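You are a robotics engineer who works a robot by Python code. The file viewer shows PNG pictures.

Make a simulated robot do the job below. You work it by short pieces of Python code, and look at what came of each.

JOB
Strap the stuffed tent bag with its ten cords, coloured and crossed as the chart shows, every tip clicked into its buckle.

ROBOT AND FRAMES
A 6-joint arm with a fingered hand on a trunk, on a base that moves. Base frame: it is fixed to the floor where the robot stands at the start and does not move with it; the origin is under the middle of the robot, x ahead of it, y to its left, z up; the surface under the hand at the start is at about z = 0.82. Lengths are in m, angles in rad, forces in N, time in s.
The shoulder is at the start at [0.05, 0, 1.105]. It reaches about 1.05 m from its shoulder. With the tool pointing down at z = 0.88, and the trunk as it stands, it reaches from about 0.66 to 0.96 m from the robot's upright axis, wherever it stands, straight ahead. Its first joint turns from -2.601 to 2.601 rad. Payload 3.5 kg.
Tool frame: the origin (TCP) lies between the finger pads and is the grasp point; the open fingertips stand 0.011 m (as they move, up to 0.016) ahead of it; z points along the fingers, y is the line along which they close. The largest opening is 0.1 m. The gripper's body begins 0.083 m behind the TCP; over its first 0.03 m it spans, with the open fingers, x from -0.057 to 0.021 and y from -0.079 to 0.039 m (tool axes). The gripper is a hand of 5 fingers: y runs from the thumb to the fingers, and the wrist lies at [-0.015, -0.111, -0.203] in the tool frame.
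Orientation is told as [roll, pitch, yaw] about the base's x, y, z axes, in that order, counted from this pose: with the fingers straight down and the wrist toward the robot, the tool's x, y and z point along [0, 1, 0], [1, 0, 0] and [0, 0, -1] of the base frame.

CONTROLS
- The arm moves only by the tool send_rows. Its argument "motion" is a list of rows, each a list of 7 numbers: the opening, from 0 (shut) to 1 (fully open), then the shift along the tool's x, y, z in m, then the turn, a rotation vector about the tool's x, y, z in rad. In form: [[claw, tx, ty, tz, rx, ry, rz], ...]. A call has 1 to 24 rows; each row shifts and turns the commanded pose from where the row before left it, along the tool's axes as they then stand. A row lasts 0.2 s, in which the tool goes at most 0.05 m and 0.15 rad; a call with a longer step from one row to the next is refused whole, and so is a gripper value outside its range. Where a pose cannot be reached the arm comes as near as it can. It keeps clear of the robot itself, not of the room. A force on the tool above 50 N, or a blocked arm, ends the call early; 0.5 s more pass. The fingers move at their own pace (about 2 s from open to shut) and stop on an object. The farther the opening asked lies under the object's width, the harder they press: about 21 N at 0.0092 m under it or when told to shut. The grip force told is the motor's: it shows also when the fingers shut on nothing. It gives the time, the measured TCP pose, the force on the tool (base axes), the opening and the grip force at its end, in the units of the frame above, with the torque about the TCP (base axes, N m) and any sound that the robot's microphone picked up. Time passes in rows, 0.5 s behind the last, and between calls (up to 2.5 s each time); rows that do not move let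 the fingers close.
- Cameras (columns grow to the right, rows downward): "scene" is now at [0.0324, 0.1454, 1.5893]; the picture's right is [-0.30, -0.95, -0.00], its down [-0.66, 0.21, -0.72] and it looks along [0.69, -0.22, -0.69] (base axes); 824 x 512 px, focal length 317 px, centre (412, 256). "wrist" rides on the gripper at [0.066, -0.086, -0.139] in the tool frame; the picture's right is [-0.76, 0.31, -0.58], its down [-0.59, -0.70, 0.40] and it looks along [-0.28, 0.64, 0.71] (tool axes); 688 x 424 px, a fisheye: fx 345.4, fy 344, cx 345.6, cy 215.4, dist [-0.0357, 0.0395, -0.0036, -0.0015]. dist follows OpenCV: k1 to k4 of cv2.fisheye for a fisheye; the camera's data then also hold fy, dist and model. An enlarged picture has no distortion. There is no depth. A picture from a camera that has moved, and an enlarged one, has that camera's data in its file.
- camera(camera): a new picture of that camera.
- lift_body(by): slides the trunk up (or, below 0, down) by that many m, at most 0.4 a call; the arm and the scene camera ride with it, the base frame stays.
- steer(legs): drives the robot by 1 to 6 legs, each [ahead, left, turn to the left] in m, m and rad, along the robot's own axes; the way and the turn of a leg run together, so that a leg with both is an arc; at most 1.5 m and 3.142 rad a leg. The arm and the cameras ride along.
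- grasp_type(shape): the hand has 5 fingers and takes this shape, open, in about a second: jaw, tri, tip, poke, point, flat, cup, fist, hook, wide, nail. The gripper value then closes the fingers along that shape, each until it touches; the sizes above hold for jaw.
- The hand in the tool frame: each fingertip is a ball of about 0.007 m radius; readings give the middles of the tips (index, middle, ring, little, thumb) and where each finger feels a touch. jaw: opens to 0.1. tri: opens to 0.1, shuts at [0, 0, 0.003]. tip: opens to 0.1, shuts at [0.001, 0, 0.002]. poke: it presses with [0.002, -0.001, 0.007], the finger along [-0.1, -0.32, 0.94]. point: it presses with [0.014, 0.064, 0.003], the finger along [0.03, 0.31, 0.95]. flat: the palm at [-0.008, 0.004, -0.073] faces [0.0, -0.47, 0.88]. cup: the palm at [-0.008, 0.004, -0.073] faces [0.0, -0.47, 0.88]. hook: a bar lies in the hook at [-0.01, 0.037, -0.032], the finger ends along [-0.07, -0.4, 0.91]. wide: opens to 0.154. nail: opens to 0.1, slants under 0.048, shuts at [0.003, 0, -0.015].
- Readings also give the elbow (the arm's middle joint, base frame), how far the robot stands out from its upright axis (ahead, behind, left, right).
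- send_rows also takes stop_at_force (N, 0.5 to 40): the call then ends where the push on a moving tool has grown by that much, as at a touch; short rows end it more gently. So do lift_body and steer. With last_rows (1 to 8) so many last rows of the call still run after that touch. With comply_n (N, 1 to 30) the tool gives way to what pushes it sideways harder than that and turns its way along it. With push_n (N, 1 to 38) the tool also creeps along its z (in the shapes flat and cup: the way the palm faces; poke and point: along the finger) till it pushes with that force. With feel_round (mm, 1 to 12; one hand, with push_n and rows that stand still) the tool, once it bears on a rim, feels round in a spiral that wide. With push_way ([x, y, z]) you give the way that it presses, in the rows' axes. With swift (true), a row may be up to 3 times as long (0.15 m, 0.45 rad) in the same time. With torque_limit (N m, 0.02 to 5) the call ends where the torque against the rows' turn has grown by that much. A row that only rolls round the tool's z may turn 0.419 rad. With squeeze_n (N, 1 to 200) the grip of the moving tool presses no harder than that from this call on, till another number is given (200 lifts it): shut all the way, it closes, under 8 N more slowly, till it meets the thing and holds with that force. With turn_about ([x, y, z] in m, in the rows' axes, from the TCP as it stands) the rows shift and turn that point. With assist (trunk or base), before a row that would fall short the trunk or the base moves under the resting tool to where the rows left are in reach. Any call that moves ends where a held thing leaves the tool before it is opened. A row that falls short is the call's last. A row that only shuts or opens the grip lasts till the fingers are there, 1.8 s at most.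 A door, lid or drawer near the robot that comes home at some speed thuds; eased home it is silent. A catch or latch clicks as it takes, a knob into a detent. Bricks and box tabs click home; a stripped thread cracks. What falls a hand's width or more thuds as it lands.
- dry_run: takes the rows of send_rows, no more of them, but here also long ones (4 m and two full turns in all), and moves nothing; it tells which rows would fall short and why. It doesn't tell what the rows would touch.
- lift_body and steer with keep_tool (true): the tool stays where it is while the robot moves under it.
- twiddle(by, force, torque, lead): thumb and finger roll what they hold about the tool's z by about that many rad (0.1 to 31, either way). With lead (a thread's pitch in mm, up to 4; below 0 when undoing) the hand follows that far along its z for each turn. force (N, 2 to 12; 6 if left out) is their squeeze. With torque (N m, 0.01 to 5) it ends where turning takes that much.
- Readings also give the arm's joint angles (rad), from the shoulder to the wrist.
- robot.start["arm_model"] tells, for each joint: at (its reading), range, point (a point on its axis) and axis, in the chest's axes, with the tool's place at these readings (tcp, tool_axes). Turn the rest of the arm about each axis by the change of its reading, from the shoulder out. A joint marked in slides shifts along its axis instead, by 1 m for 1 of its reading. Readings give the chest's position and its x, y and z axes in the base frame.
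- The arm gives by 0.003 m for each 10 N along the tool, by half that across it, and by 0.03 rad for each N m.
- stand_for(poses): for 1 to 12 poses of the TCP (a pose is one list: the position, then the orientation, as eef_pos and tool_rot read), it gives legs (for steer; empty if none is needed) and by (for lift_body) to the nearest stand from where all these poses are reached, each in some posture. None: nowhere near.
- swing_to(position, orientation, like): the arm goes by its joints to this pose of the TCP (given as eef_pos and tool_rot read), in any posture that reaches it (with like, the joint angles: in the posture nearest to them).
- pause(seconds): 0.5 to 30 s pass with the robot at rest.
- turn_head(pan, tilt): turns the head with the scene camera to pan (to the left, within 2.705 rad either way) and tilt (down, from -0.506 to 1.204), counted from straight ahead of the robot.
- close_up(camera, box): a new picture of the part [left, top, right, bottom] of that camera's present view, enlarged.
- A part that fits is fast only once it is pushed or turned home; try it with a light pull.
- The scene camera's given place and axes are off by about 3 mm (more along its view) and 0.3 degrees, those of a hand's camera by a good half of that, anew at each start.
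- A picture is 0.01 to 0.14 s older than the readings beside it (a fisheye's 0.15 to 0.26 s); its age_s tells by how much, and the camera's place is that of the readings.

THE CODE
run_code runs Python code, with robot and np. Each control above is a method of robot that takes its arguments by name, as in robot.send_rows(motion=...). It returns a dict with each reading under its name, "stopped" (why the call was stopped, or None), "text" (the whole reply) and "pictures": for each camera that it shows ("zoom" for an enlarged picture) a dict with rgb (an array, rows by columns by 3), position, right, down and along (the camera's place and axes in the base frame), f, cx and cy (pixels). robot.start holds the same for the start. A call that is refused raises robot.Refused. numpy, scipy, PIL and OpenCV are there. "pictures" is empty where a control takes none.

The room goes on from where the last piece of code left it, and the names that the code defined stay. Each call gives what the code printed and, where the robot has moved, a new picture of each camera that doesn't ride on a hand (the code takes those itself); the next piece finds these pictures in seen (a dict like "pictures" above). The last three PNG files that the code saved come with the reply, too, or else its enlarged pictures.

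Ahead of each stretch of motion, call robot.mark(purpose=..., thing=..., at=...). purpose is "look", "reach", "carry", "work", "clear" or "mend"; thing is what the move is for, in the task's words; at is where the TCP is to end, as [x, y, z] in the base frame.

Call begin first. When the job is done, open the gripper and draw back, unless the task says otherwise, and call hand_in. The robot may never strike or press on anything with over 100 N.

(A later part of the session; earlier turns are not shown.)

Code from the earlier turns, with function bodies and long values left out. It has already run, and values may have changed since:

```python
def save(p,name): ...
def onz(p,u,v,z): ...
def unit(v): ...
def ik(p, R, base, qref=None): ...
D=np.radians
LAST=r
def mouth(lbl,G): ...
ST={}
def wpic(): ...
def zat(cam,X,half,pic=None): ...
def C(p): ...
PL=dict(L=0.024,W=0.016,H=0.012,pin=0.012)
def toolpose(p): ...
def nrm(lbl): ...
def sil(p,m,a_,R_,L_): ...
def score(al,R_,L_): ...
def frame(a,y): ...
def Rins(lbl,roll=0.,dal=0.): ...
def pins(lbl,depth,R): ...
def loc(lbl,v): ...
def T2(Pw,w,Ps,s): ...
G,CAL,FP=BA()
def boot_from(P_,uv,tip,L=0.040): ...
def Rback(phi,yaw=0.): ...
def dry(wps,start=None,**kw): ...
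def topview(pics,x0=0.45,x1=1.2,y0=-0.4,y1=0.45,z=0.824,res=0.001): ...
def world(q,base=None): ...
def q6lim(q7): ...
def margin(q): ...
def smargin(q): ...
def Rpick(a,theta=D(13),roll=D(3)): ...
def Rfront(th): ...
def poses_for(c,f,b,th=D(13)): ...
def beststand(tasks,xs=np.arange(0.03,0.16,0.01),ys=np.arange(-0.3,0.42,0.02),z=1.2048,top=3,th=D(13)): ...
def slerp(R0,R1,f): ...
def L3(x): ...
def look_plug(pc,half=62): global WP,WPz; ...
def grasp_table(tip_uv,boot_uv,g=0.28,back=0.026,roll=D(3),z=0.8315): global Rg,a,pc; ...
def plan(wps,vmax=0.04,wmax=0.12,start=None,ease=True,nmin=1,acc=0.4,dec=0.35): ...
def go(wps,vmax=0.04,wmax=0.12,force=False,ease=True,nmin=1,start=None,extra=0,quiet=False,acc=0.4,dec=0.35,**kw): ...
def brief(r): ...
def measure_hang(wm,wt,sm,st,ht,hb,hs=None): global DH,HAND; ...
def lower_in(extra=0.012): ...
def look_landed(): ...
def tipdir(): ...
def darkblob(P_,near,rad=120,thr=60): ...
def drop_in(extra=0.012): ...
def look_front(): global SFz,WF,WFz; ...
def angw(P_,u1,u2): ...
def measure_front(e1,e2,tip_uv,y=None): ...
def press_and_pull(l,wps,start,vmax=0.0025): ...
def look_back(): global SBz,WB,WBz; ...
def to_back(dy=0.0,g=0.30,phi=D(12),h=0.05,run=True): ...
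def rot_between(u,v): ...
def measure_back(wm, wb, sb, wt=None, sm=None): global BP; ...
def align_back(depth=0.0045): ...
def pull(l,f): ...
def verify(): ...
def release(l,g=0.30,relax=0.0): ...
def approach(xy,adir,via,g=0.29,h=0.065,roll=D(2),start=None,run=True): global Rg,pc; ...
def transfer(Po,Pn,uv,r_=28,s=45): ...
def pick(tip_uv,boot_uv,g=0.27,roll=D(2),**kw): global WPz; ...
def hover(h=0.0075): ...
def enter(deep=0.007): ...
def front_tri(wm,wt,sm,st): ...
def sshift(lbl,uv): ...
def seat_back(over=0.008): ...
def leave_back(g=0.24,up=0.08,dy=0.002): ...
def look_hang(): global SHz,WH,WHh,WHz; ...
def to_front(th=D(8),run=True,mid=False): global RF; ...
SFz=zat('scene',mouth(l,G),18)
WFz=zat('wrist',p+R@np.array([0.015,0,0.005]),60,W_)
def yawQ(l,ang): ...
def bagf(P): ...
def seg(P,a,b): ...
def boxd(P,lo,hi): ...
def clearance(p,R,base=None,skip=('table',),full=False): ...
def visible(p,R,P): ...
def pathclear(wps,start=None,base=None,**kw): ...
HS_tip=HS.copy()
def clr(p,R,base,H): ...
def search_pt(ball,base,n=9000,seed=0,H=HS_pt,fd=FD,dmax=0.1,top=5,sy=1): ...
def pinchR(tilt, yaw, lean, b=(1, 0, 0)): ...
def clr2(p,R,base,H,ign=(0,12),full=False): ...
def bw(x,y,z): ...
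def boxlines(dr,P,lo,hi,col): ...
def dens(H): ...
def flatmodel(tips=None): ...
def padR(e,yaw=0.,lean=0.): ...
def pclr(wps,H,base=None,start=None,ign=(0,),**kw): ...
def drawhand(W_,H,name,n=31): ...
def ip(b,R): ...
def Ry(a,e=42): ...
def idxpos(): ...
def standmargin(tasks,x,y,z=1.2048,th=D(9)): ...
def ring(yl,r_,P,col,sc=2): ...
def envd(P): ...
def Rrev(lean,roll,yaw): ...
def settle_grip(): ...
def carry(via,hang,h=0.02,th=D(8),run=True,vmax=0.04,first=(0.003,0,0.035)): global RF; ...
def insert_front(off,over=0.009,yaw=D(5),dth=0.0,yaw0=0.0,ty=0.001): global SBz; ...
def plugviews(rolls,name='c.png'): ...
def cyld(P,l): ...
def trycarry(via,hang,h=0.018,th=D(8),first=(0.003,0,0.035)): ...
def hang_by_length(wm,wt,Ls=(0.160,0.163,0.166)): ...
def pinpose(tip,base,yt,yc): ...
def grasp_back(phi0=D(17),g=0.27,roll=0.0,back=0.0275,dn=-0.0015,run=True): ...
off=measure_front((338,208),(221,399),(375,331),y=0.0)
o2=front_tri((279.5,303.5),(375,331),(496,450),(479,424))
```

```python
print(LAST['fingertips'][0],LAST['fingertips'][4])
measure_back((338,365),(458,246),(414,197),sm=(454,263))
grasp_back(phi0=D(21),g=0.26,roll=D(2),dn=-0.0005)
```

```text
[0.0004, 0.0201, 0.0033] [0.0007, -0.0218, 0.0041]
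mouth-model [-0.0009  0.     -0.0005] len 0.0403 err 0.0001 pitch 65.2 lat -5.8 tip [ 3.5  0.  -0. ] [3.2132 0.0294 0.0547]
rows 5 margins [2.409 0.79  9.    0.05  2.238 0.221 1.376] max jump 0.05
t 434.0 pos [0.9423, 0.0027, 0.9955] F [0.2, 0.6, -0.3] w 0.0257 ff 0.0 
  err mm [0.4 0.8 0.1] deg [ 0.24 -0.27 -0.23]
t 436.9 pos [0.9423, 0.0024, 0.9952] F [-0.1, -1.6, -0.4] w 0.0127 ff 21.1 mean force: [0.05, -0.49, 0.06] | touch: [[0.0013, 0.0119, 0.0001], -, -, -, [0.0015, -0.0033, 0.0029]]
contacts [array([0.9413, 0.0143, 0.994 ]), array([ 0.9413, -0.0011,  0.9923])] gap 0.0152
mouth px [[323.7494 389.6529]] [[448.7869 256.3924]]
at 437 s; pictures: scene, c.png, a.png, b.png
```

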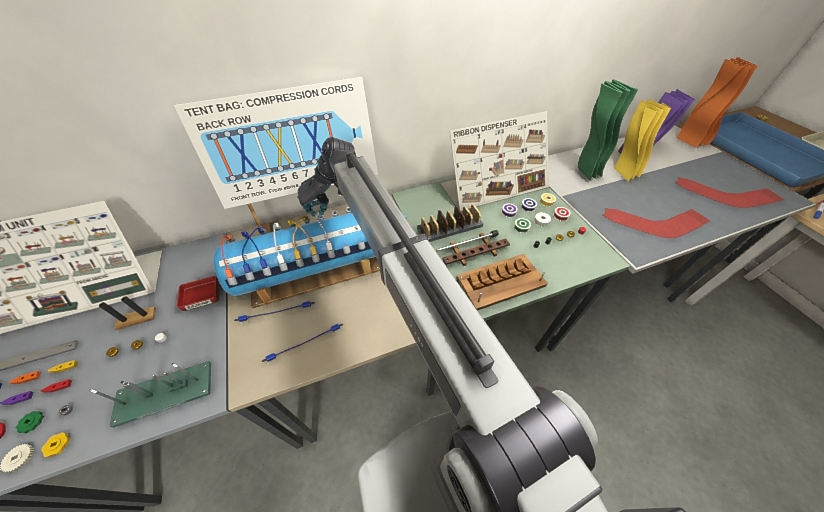

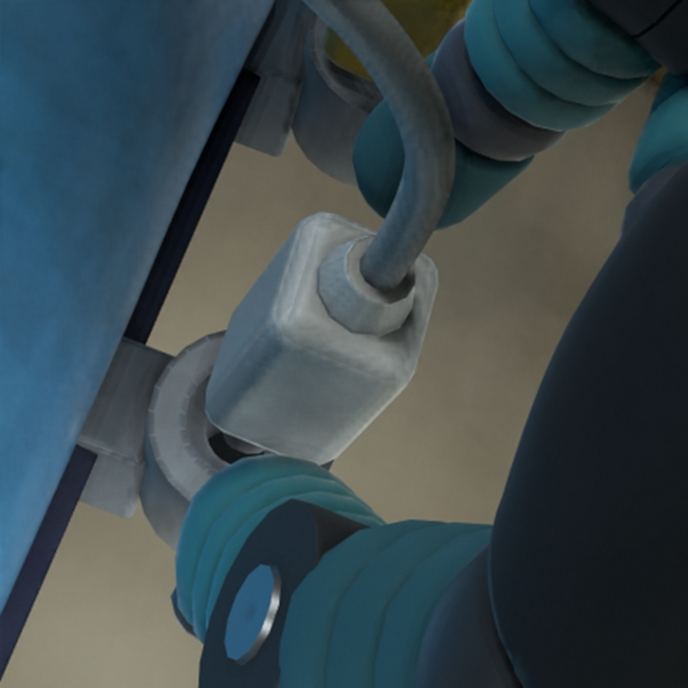

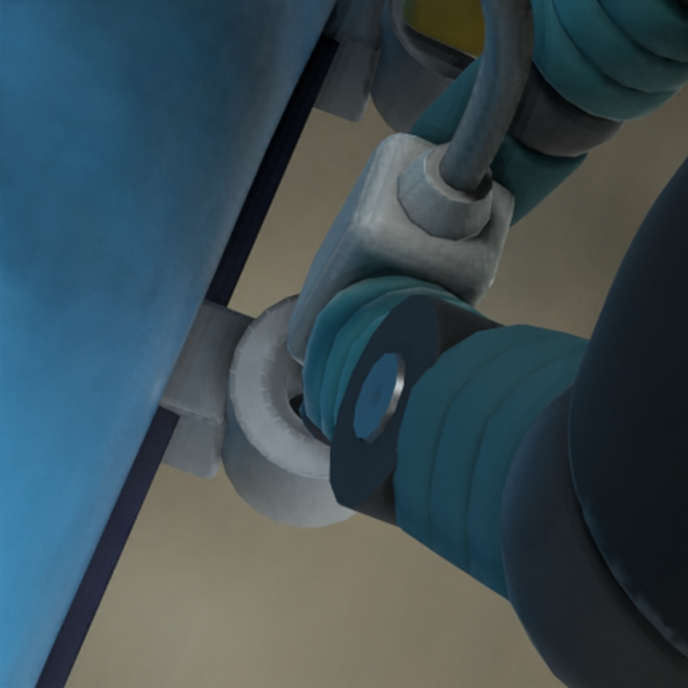

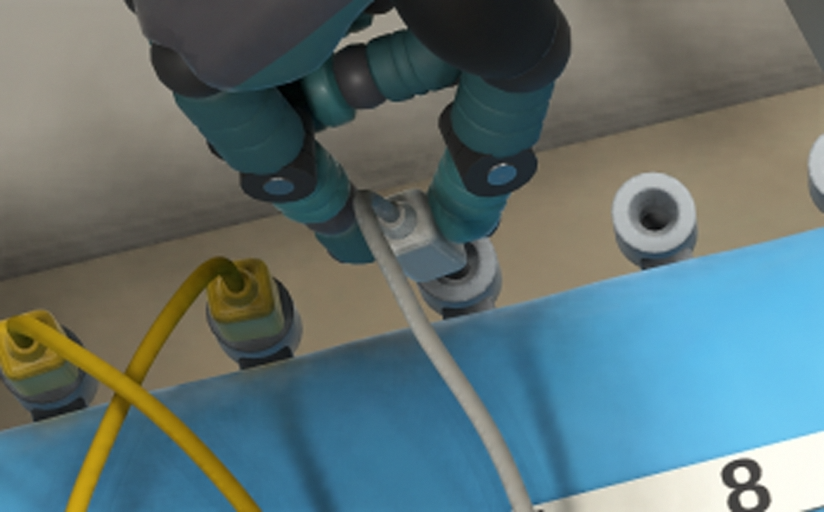

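```python
measure_back((322,385),(466,176),(392,214),sm=(454,263))
ok=seat_back(over=0.009)
```

```text
mouth-model [-0.0004  0.0003 -0.0001] len 0.0393 err 0.0004 pitch 60.2 lat -14.3 tip [ 3.5  0.  -0. ] [ 4.1302 -0.1622 -0.0948]
rows 5 margins [2.418 0.842 9.    0.053 2.038 0.261 1.152] max jump 0.11
t 439.5 pos [0.9447, -0.0067, 0.9874] F [-8.9, -4.0, 14.3] w 0.0136 ff 21.5 touch: [[0.0016, 0.0137, 0.0001], -, -, -, [0.0004, -0.0019, 0.0039]] | heard: snap
  err mm [-4.6 -2.7  7.4] deg [ 0.44 -0.2   0.15]
  force (axis,y,n) [-17.   -3.4   0.7]
t 440.6 pos [0.9434, -0.0062, 0.9872] F [4.0, -0.4, 0.1] w 0.0131 ff 20.9 mean force: [3.77, -0.67, 0.47] | touch: [[0.0008, 0.0126, 0.0012], -, -, -, [0.0013, -0.0013, 0.0033]]
  err mm [ 2.2 -1.6 -4.4] deg [ 0.2  -0.11 -0.06]
  pull [ 1.7 -0.9  3.3]
mouth px [[276.1268 425.5514]] [[449.037  256.5444]]
at 441 s; pictures: scene, a.png, b.png
```

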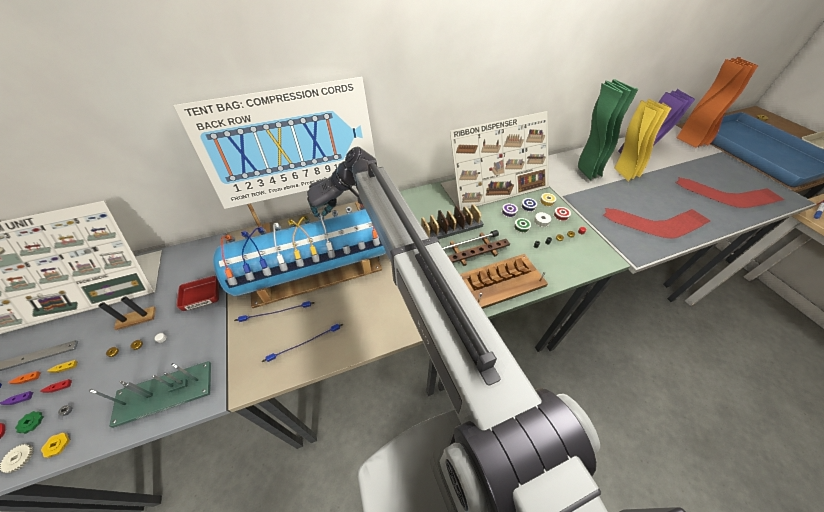

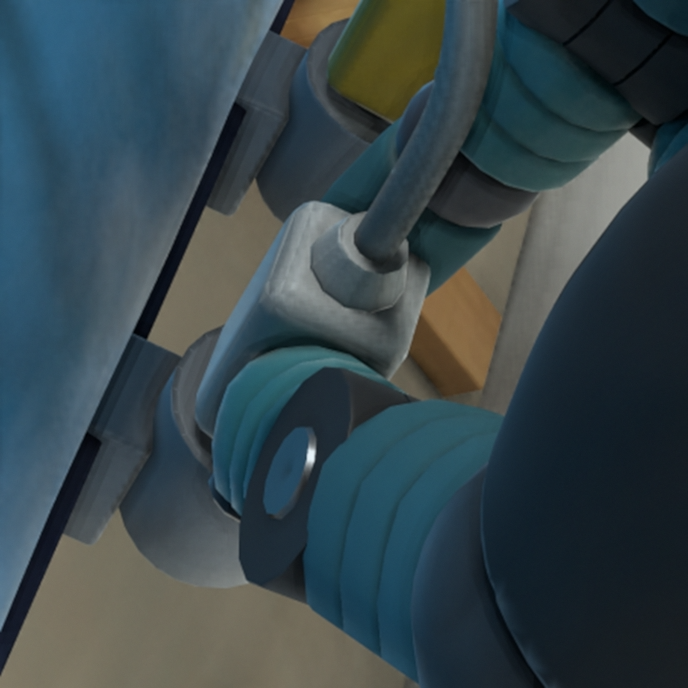

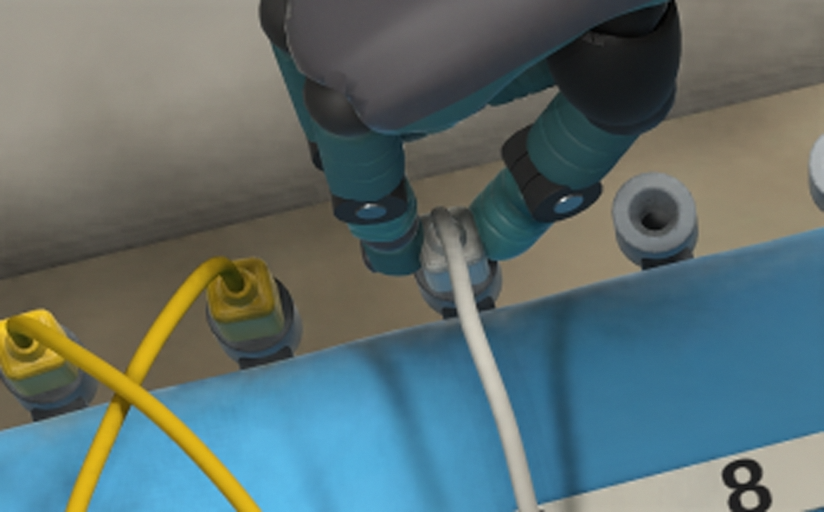

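```python
leave_back();verify()
SL=zat('scene',np.array([0.67,0.17,0.826]),50);save(SL,'a.png')
for nm,(xy,ad) in [('Bl1',((0.737,0.283),(0.1,1))),('Bl3',((0.589,0.21),(-0.15,1)))]:
  for th in (7,11):
    for roll in (2,-4,-8,-12):
        R=Rpick((*ad,0),D(th),D(roll));p=np.array([*xy,0.8315]);print(nm,th,roll,clr2(p,R,ST['base'],HS_tip,ign=(0,1,12,13),full=True)[:3],[round(smargin(ik(p-h*R[:,2],R,ST['base'],[0,0,0,0,0.5,-1.3,-0.5])),3) for h in (0,0.055)])
```

```text
t 443.1 pos [0.9433, -0.0056, 0.9901] F [-0.5, 0.0, 0.7] w 0.0288 ff 0.1 
  err mm [ 0.9 -1.1  0.2] deg [ 0.31 -0.1   0.05]
t 445.1 pos [0.9064, -0.0052, 1.0717] F [-0.3, 0.0, 0.0] w 0.0287 ff 0.0 
  err mm [ 0.2 -0.6  0.1] deg [ 0.23  0.02 -0.18]
Bl1 7 2 [(-0.0018, 'bag', 4), (0.0059, 'cradle', 7), (0.0155, 'buckles', 17)] [np.float64(0.098), np.float64(0.11)]
Bl1 7 -4 [(0.0052, 'bag', 3), (0.0091, 'cradle', 6), (0.0215, 'plate', 5)] [np.float64(0.095), np.float64(0.107)]
Bl1 7 -8 [(0.0088, 'bag', 3), (0.0109, 'cradle', 6), (0.0235, 'table', 14)] [np.float64(0.092), np.float64(0.104)]
Bl1 7 -12 [(0.0113, 'bag', 2), (0.0129, 'cradle', 6), (0.0204, 'table', 14)] [np.float64(0.09), np.float64(0.101)]
Bl1 11 2 [(-0.0008, 'bag', 4), (0.0047, 'cradle', 11), (0.0166, 'buckles', 17)] [np.float64(0.097), np.float64(0.109)]
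Bl1 11 -4 [(0.006, 'bag', 3), (0.0074, 'cradle', 6), (0.02, 'plate', 5)] [np.float64(0.094), np.float64(0.105)]
Bl1 11 -8 [(0.0092, 'cradle', 6), (0.0095, 'bag', 3), (0.0221, 'plate', 5)] [np.float64(0.091), np.float64(0.102)]
Bl1 11 -12 [(0.0111, 'cradle', 6), (0.0117, 'bag', 2), (0.0201, 'table', 14)] [np.float64(0.088), np.float64(0.099)]
Bl3 7 2 [(0.0301, 'table', 5), (0.1318, 'cradle', 2), (0.1355, 'plate', 2)] [np.float64(0.039), np.float64(0.021)]
Bl3 7 -4 [(0.0264, 'table', 14), (0.1355, 'cradle', 2), (0.14, 'plate', 2)] [np.float64(0.028), np.float64(0.005)]
Bl3 7 -8 [(0.0235, 'table', 14), (0.1381, 'cradle', 2), (0.1431, 'plate', 2)] [np.float64(0.023), np.float64(-0.005)]
Bl3 7 -12 [(0.0204, 'table', 14), (0.1409, 'cradle', 2), (0.1464, 'plate', 2)] [np.float64(0.018), np.float64(-0.013)]
Bl3 11 2 [(0.0285, 'table', 5), (0.1316, 'cradle', 2), (0.1353, 'plate', 2)] [np.float64(0.032), np.float64(0.011)]
Bl3 11 -4 [(0.0261, 'table', 14), (0.1352, 'cradle', 2), (0.1397, 'plate', 2)] [np.float64(0.021), np.float64(-0.005)]
Bl3 11 -8 [(0.0232, 'table', 14), (0.1379, 'cradle', 2), (0.1428, 'plate', 2)] [np.float64(0.016), np.float64(-0.015)]
Bl3 11 -12 [(0.0201, 'table', 14), (0.1407, 'cradle', 2), (0.146, 'plate', 2)] [np.float64(0.012), np.float64(-0.022)]
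at 445 s; pictures: scene, c.png, a.png
```

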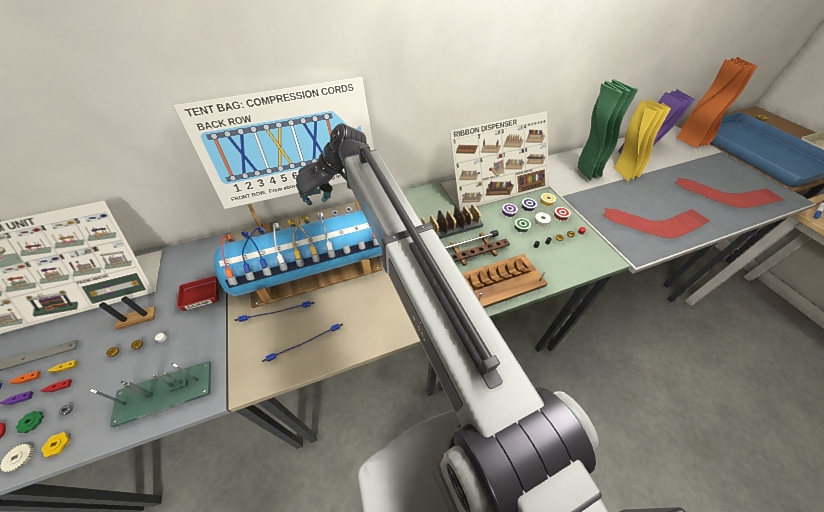

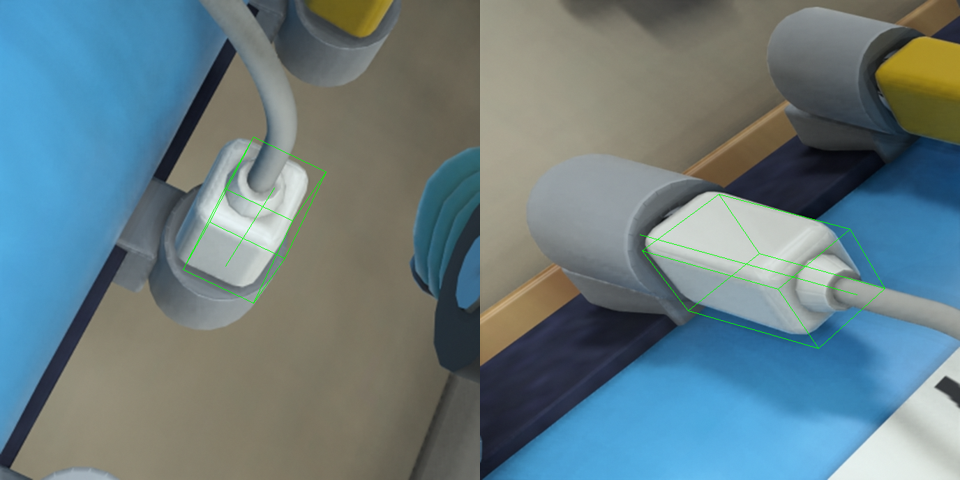

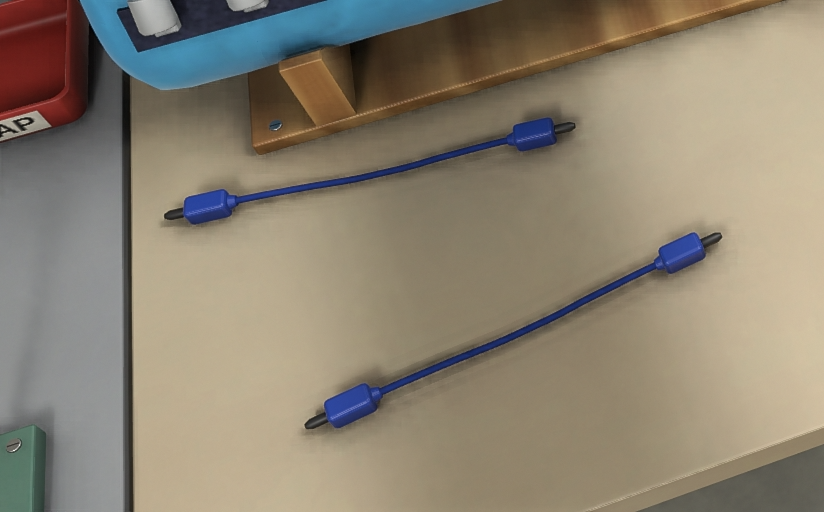

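```python
print(PL);ARCHMIN=-0.08
t_=onz(C(SL),165,216,0.826);b_=onz(C(SL),239,200,0.826);a_=unit(t_-b_);xy=(t_-0.024*a_)[:2];print(xy,a_)
t3=onz(C(SL),306,427,0.826);b3=onz(C(SL),383,391,0.826);a3=unit(t3-b3);xy3=(t3-0.024*a3)[:2];print(xy3,a3)
CUR=dict(name='blue cord',F='F8',B='B9',theta=D(10))
Rg=Rpick(a_,CUR['theta'],D(-9));pc=np.array([*xy,0.826]);pre=pc-0.058*Rg[:,2];R0=ST['cmd'][1]
wps=[(np.array([0.81,0.05,1.11]),slerp(R0,Rg,0.08),0.27),(np.array([0.715,0.2,1.03]),slerp(R0,Rg,0.65),0.27),(pre+[-0.008,-0.008,0.045],Rg,0.27),(pre,Rg,0.27)]
ps=pclr(wps,HS_tip,ign=())
R6=Rpick(a_,CUR['theta'],D(-6));print(clr2(np.array([*xy,0.833])-R6@np.array([0.002,0.003,0]),R6,ST['base'],HS_tip,ign=(0,1,12,13),full=True)[:3])
```

```text
{'L': 0.024, 'W': 0.014, 'H': 0.012, 'pin': 0.012}
[0.7357 0.2885] [0.0411 0.9992 0.    ]
[0.5862 0.2109] [-0.2079  0.9782 -0.    ]
clearance [((0.0015, 'buckles', 2), 16), ((0.0051, 'buckles', 3), 17), ((0.0082, 'buckles', 4), 18)]
rows 19 margins [1.744 0.676 9.    0.046 2.157 0.248 1.357] max jump 0.24
[(0.0105, 'bag', 3), (0.013, 'cradle', 7), (0.0229, 'plate', 5)]
at 445 s; pictures: none, as the robot has not moved
```

```python
Rg=Rpick(a_,CUR['theta'],D(-8));pre=pc+[-0.022,-0.008,0.054]
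wps=[(np.array([0.80,0.05,1.11]),slerp(R0,Rg,0.08),0.27),(np.array([0.695,0.2,1.03]),slerp(R0,Rg,0.65),0.27),(pre+[-0.016,-0.008,0.045],Rg,0.27),(pre,Rg,0.27)]
ps=pclr(wps,HS_tip,ign=())
tp=np.array([*xy,0.833])-R6@np.array([0.002,0.003,0]);tp[2]=0.833
_=pclr([(tp-0.022*R6[:,2],R6,0.27),(tp,R6,0.27)],HS_tip,start=wps[-1],ign=(0,1,12,13),vmax=0.008)
robot.mark(purpose='reach',thing=CUR['name'],at=L3(pc))
go(wps,start=ST['cmd'],quiet=True);look_plug(pc)
```

```text
clearance [((0.0194, 'buckles', 4), 19), ((0.0197, 'buckles', 3), 18), ((0.0212, 'buckles', 2), 17)]
rows 20 margins [1.721 0.674 9.    0.032 2.171 0.233 1.355] max jump 0.23
clearance [((0.0065, 'bag', 2), 4), ((0.0073, 'bag', 2), 5), ((0.0075, 'bag', 2), 3)]
rows 9 margins [1.735 0.618 9.    0.145 0.37  1.222 1.109] max jump 2.1
t 449.6 pos [0.7132, 0.2806, 0.8799] F [0.0, 0.0, 0.5] w 0.0287 ff 0.1 
  err mm [-0.5  0.1 -0.1] deg [ 0.08  0.03 -0.09]
at 450 s; pictures: scene, a.png, b.png
```

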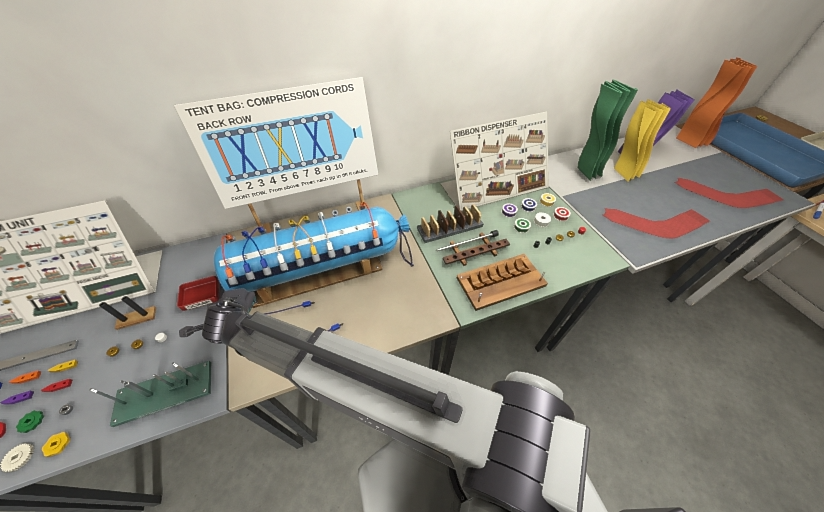

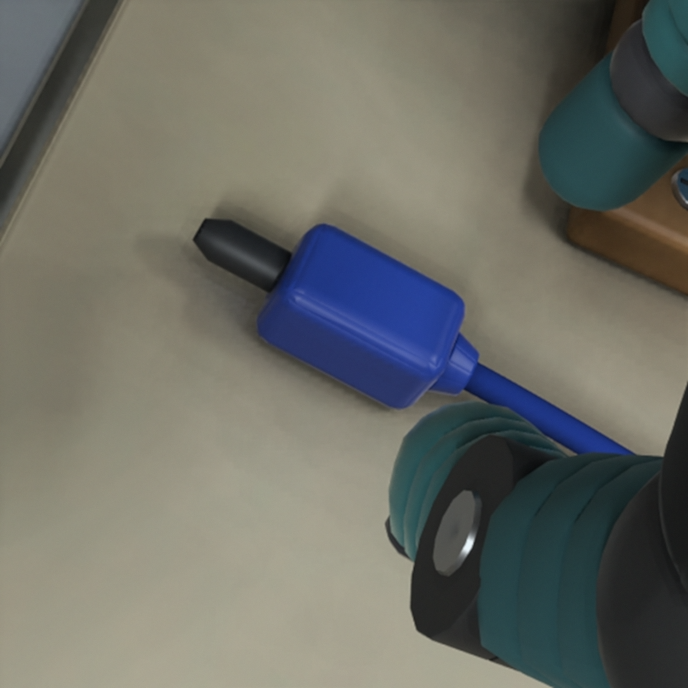

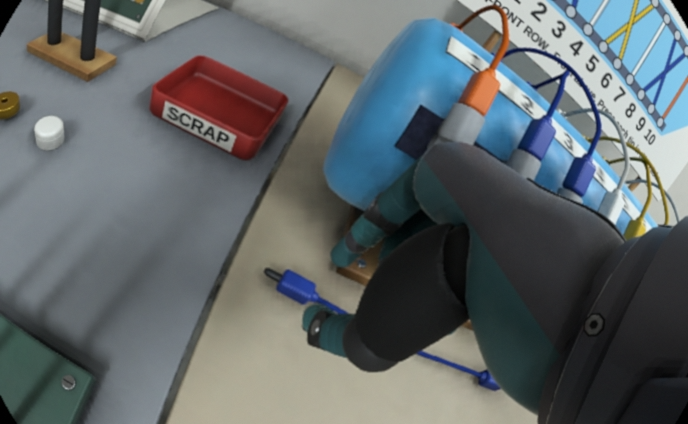

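```python
pick((200,229),(472,375),g=0.27,roll=D(-6),z=0.8332);ok=settle_grip()
W_=wpic();p_,R_=toolpose(W_);save(zat('wrist',p_+R_@np.array([0.01,0,0.005]),62,W_),'a.png')
via=[((0.68,0.25,0.97),0.03),((0.69,0.13,1.125),0.35),((0.775,-0.03,1.2),0.85),((0.848,-0.095,1.18),1.0)]
if ok:
    trycarry(via,(0.1,0.005,-0.132),first=(-0.014,0,0.028));carry(via,(0.1,0.005,-0.132),h=0.017,th=D(8),first=(-0.014,0,0.028))
```

```text
picks (200, 229) (472, 375) [0.7144 0.2807 0.8806] [0.7144 0.2807 0.8806]
plug [0.7376 0.2882 0.826 ] [0.0316 0.9995 0.    ] len 0.0407
t 450.9 pos [0.7329, 0.2839, 0.8347] F [-1.8, -0.3, 4.5] w 0.0293 ff 0.1 touch: [-, -, -, -, [-0.0063, -0.0219, 0.0112]]
  err mm [-1.4 -1.1  1.5] deg [ 0.26  0.03 -0.23]
t 453.6 pos [0.7346, 0.2849, 0.8321] F [-0.2, -1.7, 2.9] w 0.0109 ff 20.8 mean force: [-0.28, -0.56, 2.29] | touch: [[0.0004, 0.0095, 0.0034], -, -, -, [0.0002, -0.0048, 0.0016]]
[[0.0012, 0.0128, 0.0024], [-0.0083, -0.0163, -0.0449], [-0.0229, -0.0199, -0.0522], [-0.0319, -0.0176, -0.0602], [0.0005, -0.01, 0.0012]]
contact heights [np.float64(0.8298), np.float64(0.8301)] gap 0.0143
contacts [array([0.7444, 0.2855, 0.8298]), array([0.73  , 0.2856, 0.8301])] gap 0.0143
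rows 24 margins [ 1.727  0.538  9.    -0.023  2.045  0.493  0.899] max jump 0.22
free tip clearance (0.028, 'arches')
clearance [((0.0119, 'bag', 2), 0), ((0.0173, 'buckles', 4), 1), ((0.0243, 'buckles', 2), 2)]
rows 24 margins [ 1.727  0.538  9.    -0.023  2.044  0.494  0.898] max jump 0.22
not run
at 454 s; pictures: scene, a.png
```

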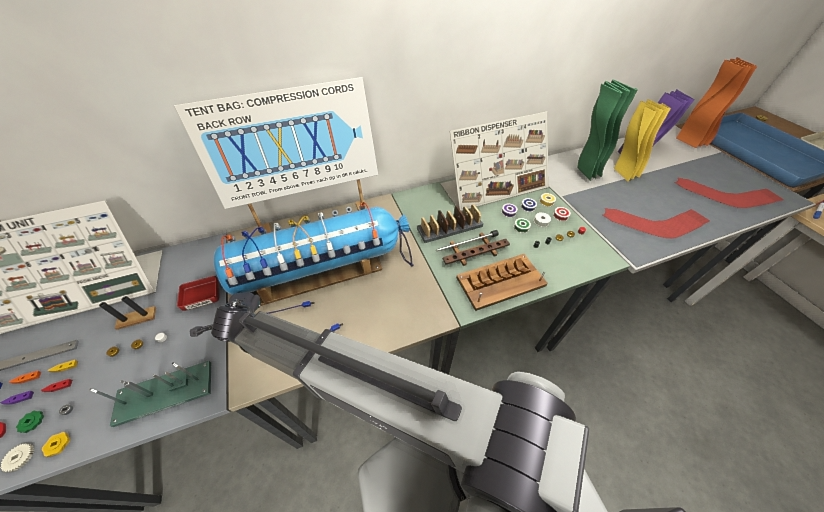

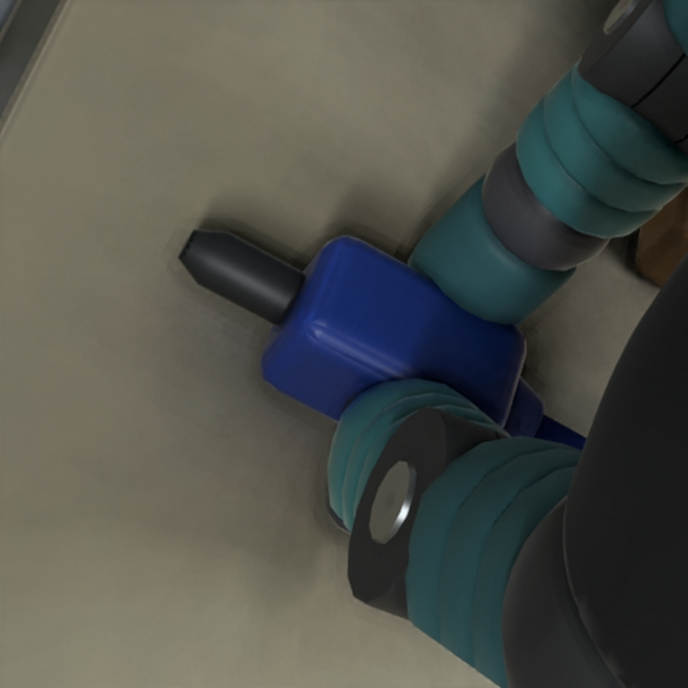

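```python
via=[((0.685,0.26,0.97),0.03),((0.70,0.2,1.13),0.3),((0.79,0.05,1.22),0.8),((0.85,-0.088,1.19),1.0)]
trycarry(via,(0.1,0.005,-0.132),first=(-0.014,0,0.028));carry(via,(0.1,0.005,-0.132),h=0.017,th=D(8),first=(-0.014,0,0.028))
```

```text
rows 25 margins [1.726 0.524 9.    0.038 2.045 0.519 0.899] max jump 0.22
free tip clearance (0.026, 'arches')
clearance [((0.012, 'bag', 2), 0), ((0.0168, 'buckles', 4), 1), ((0.0225, 'buckles', 2), 2)]
rows 25 margins [1.726 0.524 9.    0.038 2.044 0.52  0.898] max jump 0.22
t 459.5 pos [0.8578, -0.0966, 1.1172] F [-0.5, 0.3, 0.2] w 0.01 ff 20.6 touch: [[0.0015, 0.0093, 0.0035], -, -, -, [0.0001, -0.0048, 0.0017]]
  err mm [-0.6 -1.  -2.7] deg [ 0.05  0.08 -0.24]
[[0.001, 0.0091, 0.0029], None, None, None, [0.0001, -0.0047, 0.0018]]
still? 0 after 1
mouth px [[278.072  289.0899]] [[455.626  301.9355]]
at 462 s; pictures: scene, a.png, b.png, c.png
```

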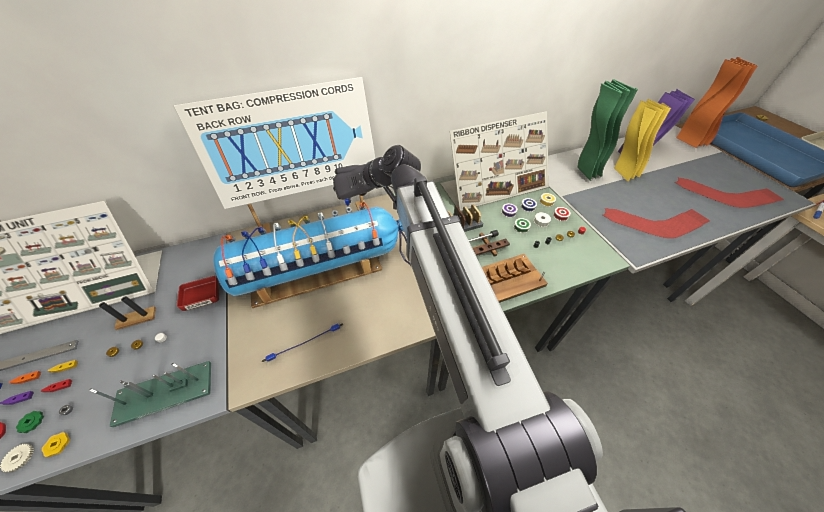

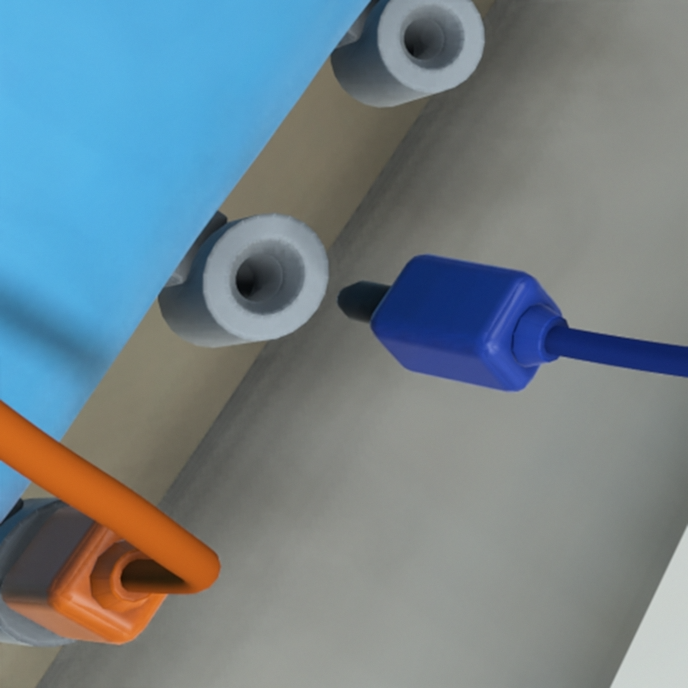

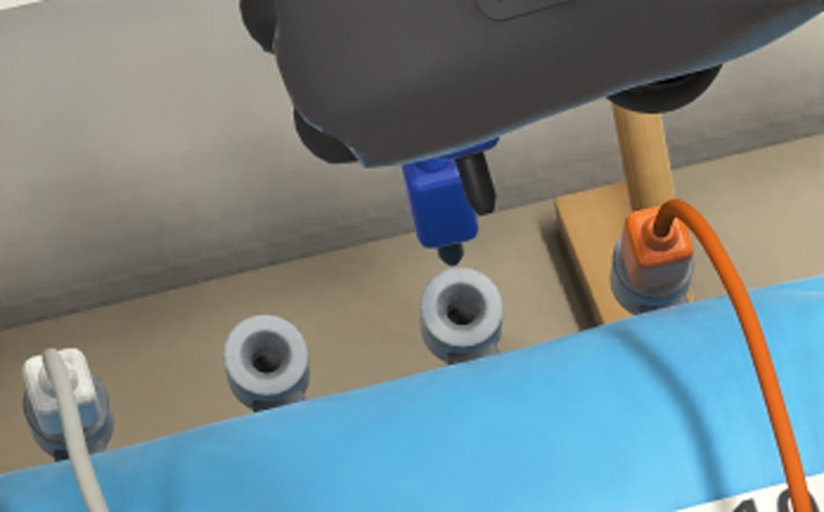

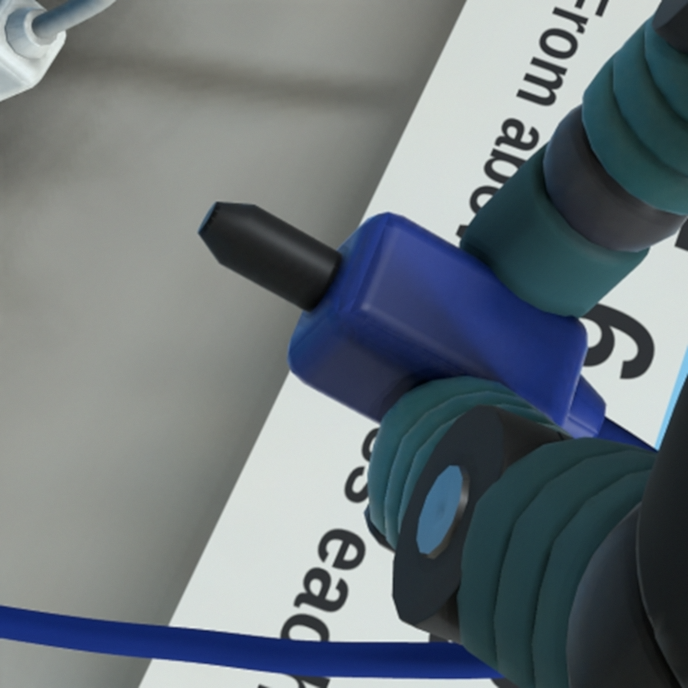

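```python
measure_hang((266,278),(344,299),(461,307),(451,258),(207,218),(324,280),(486,210))
hover(h=0.007)
```

```text
mouth-model [-0.0041 -0.0008  0.0009] err 0.0006 0.0009 move [ 0.0001 -0.0001 -0.0146] hang [ 0.1021  0.0046 -0.1303]
held y 0.0022 [0.027  0.0022 0.0115] [0.9737 0.     0.2279] 0.011678514275760181
held tri [0.0271 0.0004 0.0086] 0.0007048338311338545
t 462.8 pos [0.8556, -0.0978, 1.1099] F [-1.0, 0.2, 0.1] w 0.01 ff 21.1 touch: [[0.001, 0.0095, 0.0027], -, -, -, [0.0001, -0.0051, 0.0019]]
  err mm [ 0.3 -2.5  1.7] deg [-0.    0.02 -0.29]
still? 0 after 0
mouth px [[274.0596 289.1669]] [[455.6222 301.7884]]
at 464 s; pictures: scene, a.png, b.png, c.png
```

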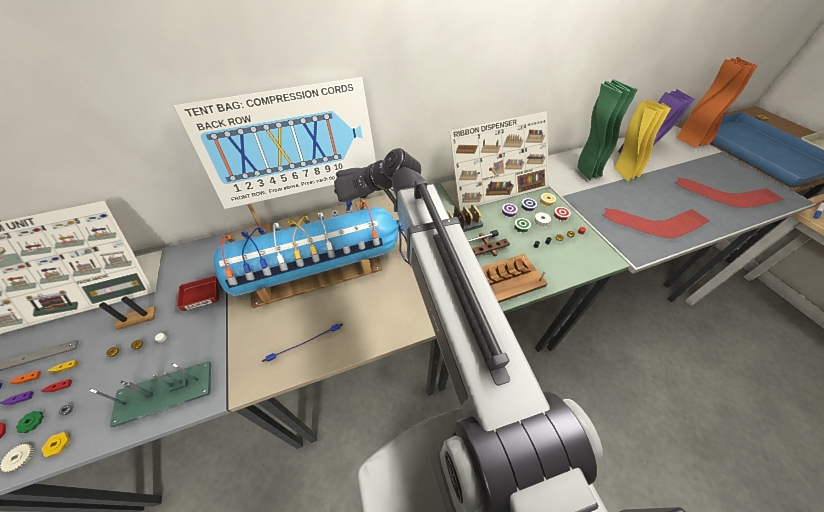

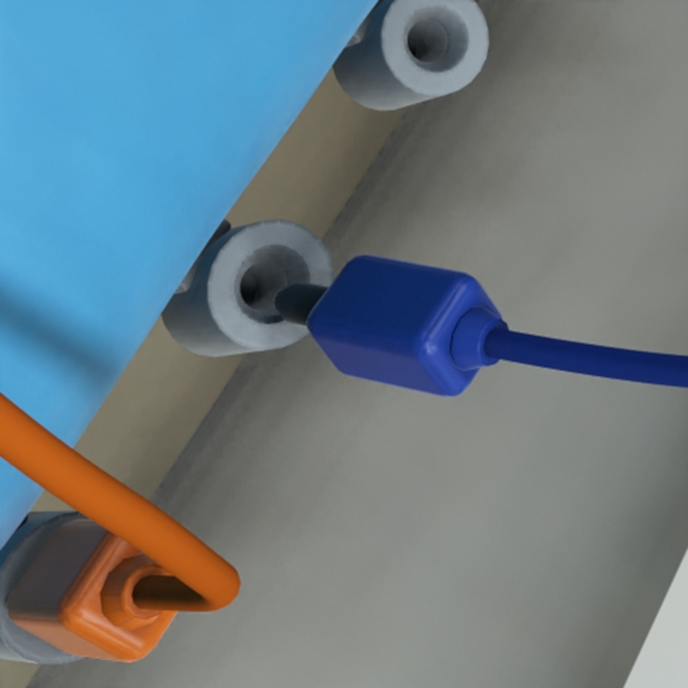

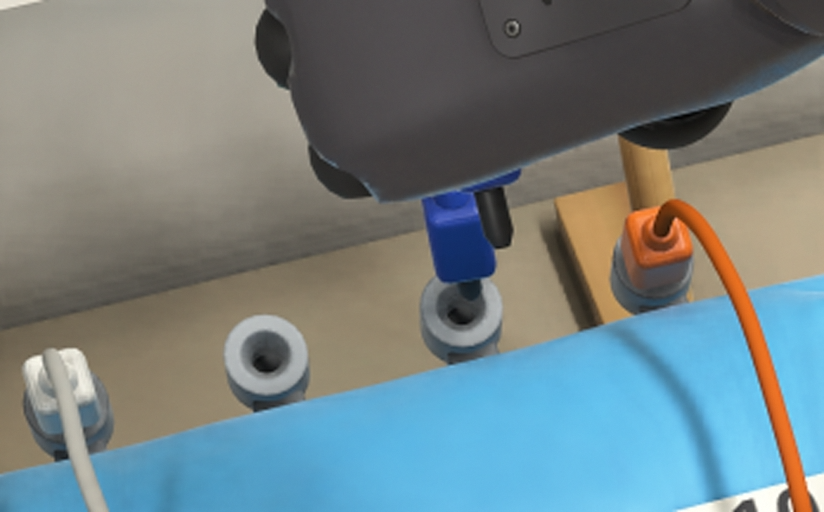

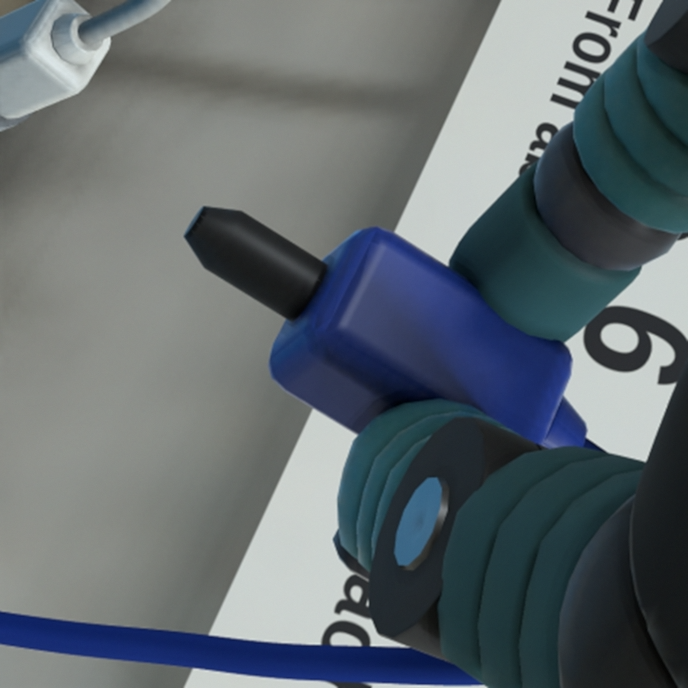

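```python
measure_hang((270,286),(281,301),(461,307),(471,294),(194,222),(309,288),(503,243))
enter(deep=0.009);look_landed()
W_=wpic();p,R=toolpose(W_);Wh2=zat('wrist',p+R@np.array([0.012,-0.002,0.008]),55,W_);save(Wh2,'c.png')
```

```text
mouth-model [-0.0031 -0.0009  0.0011] err 0.0002 0.0001 move [ 0.0025  0.0027 -0.0052] hang [ 0.0996  0.0034 -0.1331]
held y -0.0006000000000000003 [ 0.0286 -0.0006  0.0084] [0.9872 0.     0.1592] 0.01146997741139072
held tri [ 0.0284 -0.0002  0.0091] 1.5819668241719103e-05
t 465.3 pos [0.8634, -0.0926, 1.0968] F [-0.1, 0.5, -1.0] w 0.0051 ff 20.8 touch: [[0.0006, 0.0068, 0.0023], -, -, -, [0.0004, -0.0073, 0.0026]]
  err mm [0.1 1.1 1.7] deg [-0.    0.02 -0.29]
at 465 s; pictures: scene, a.png, b.png, c.png
```

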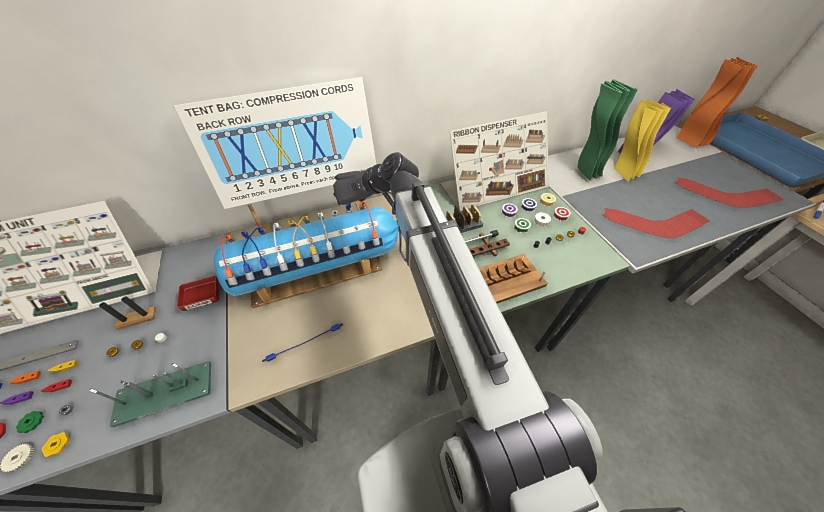

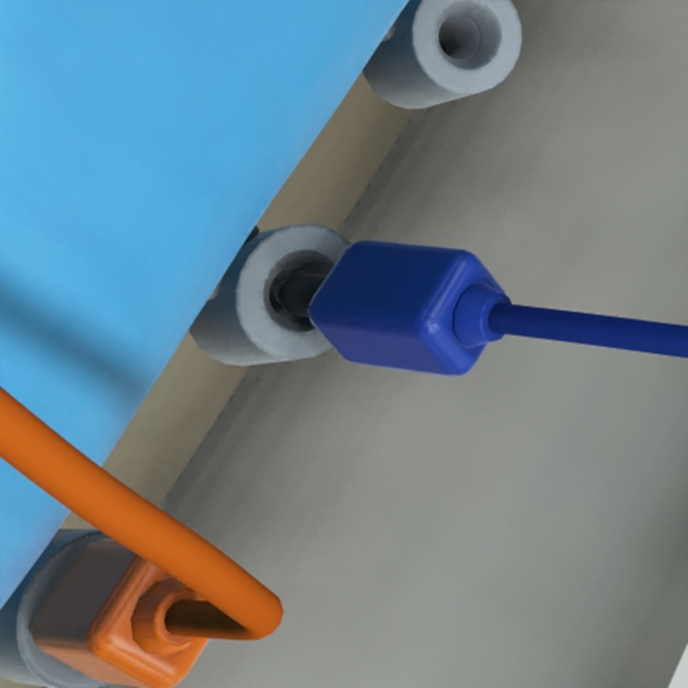

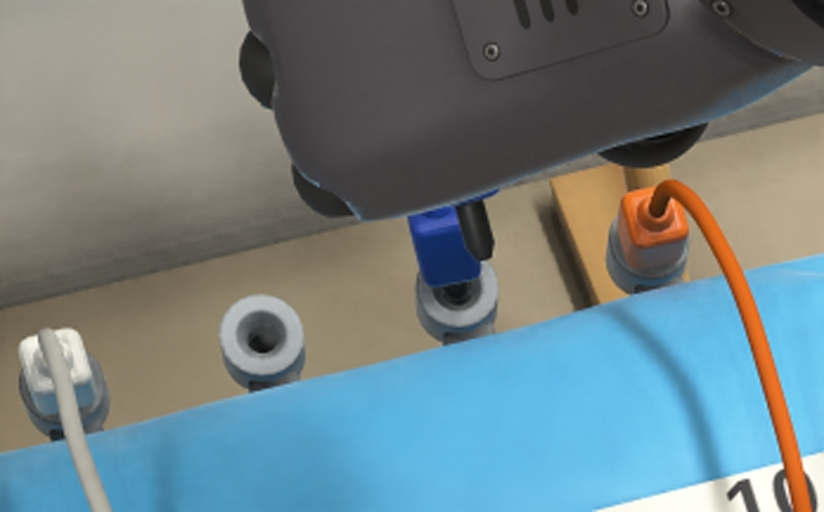

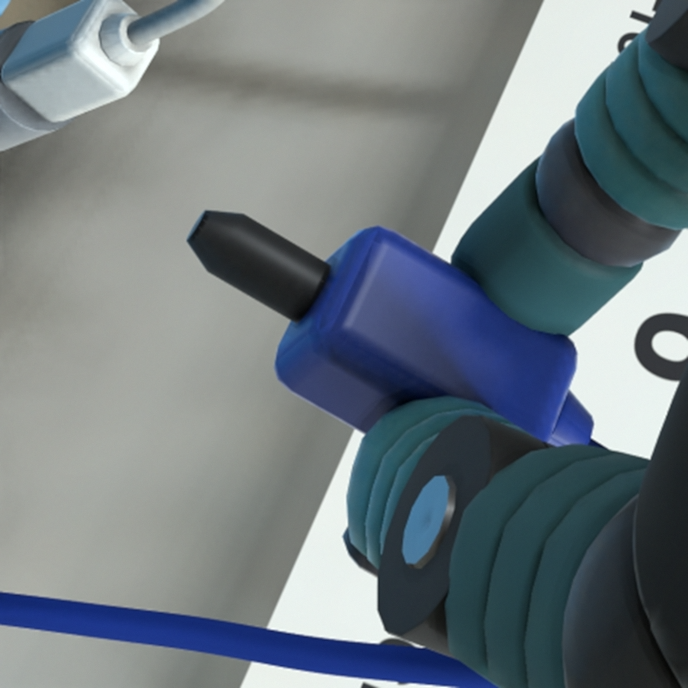

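```python
Sh2=zat('scene',mouth('B9',G)+[0,0,0.012],18);X,e=T2(Wh2,(197,226),Sh2,(485,256));print(R.T@(X-p),e)
HAND=dict(tip=R.T@(X-p)+[0,0.0002,0.001],a=np.array([1,0,0.15]))
to_front(th=D(10))
```

```text
[ 0.0286 -0.0009  0.008 ] [0.00032295745065410775, 0.00032295745065376975]
rows 12 margins [2.489 0.777 9.    0.049 2.    0.962 0.815] max jump 0.02
t 468.1 pos [0.8165, -0.0534, 1.0048] F [-0.4, -0.8, -0.4] w 0.0067 ff 20.9 touch: [[0.0012, 0.0072, 0.0022], -, -, -, [0.0007, -0.0052, 0.0039]]
  err mm [-0.3 -0.2  0.7] deg [ 0.17  0.09 -0.29]
model mouth px [[270.0357 321.7697]] [[425.2317 462.0173]] tip px [[348.9014 342.9657]] [[417.5361 443.0351]]
at 468 s; pictures: scene, a.png, b.png
```

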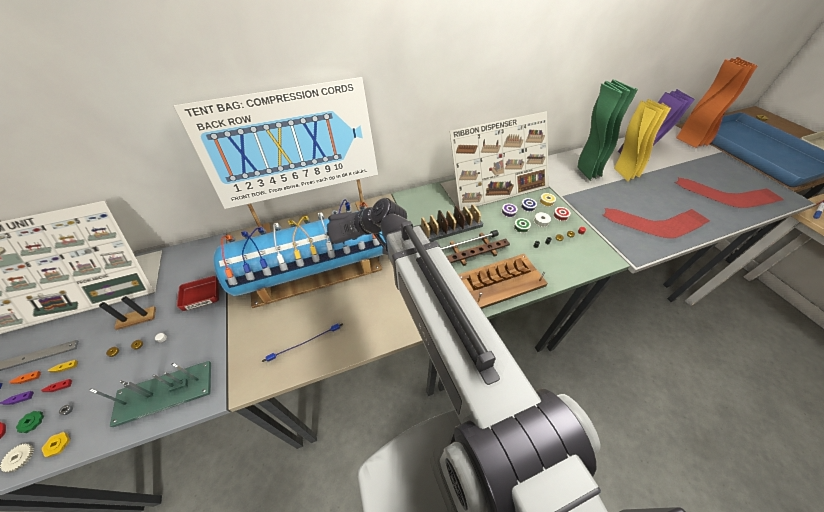

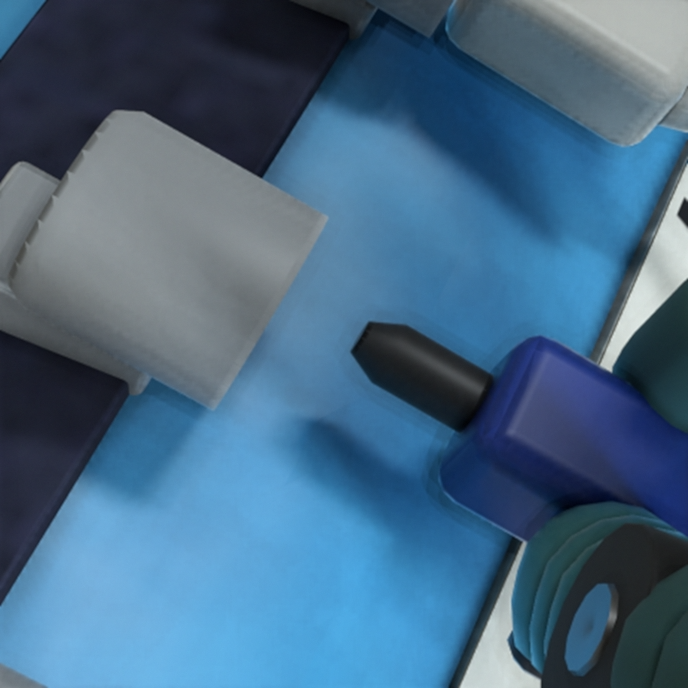

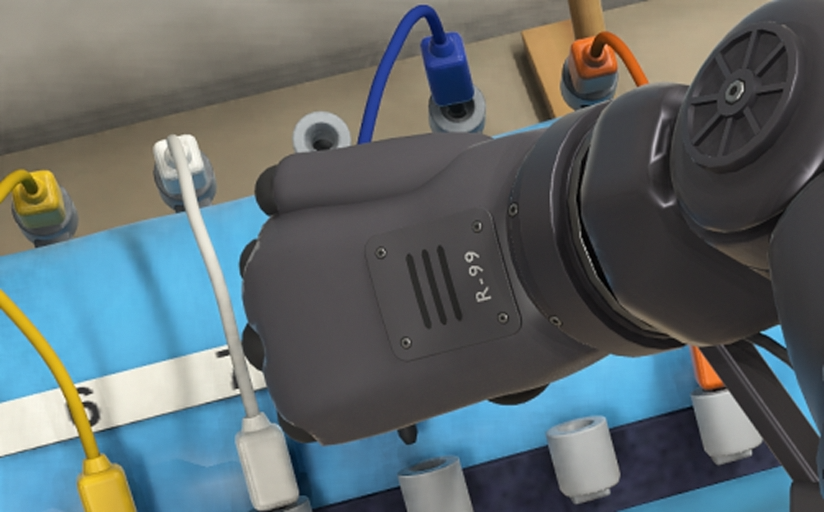

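```python
off=measure_front((328,217),(213,410),(361,337),y=0.001);pt_,yw_=pinpose((361,337),(476,400),0.001,0.001)
o2=front_tri((270.5,313.5),(361,337),(429,466),(410,440))
p,R=toolpose(WFz);X,e=T2(WFz,(361,337),SFz,(410,440));print(R.T@(X-p));X,e=T2(WFz,(361,337),SFz,(406,436));print(R.T@(X-p))
```

```text
in hand [0.0278 0.001  0.01  ] depth diff mm -3.9 tip-mouth mm [-7.8111  2.9577 -1.5157]
pin pitch 11.5 yaw 0.0 0.0115 line at grip [0.001  0.001  0.0045]
tri tip-mouth [-8.2721  3.4173 -2.5421] 0.000257442387738168 0.00019285996807338182
[0.0274 0.0013 0.0106]
[0.0265 0.0022 0.0126]
at 468 s; pictures: none, as the robot has not moved
```

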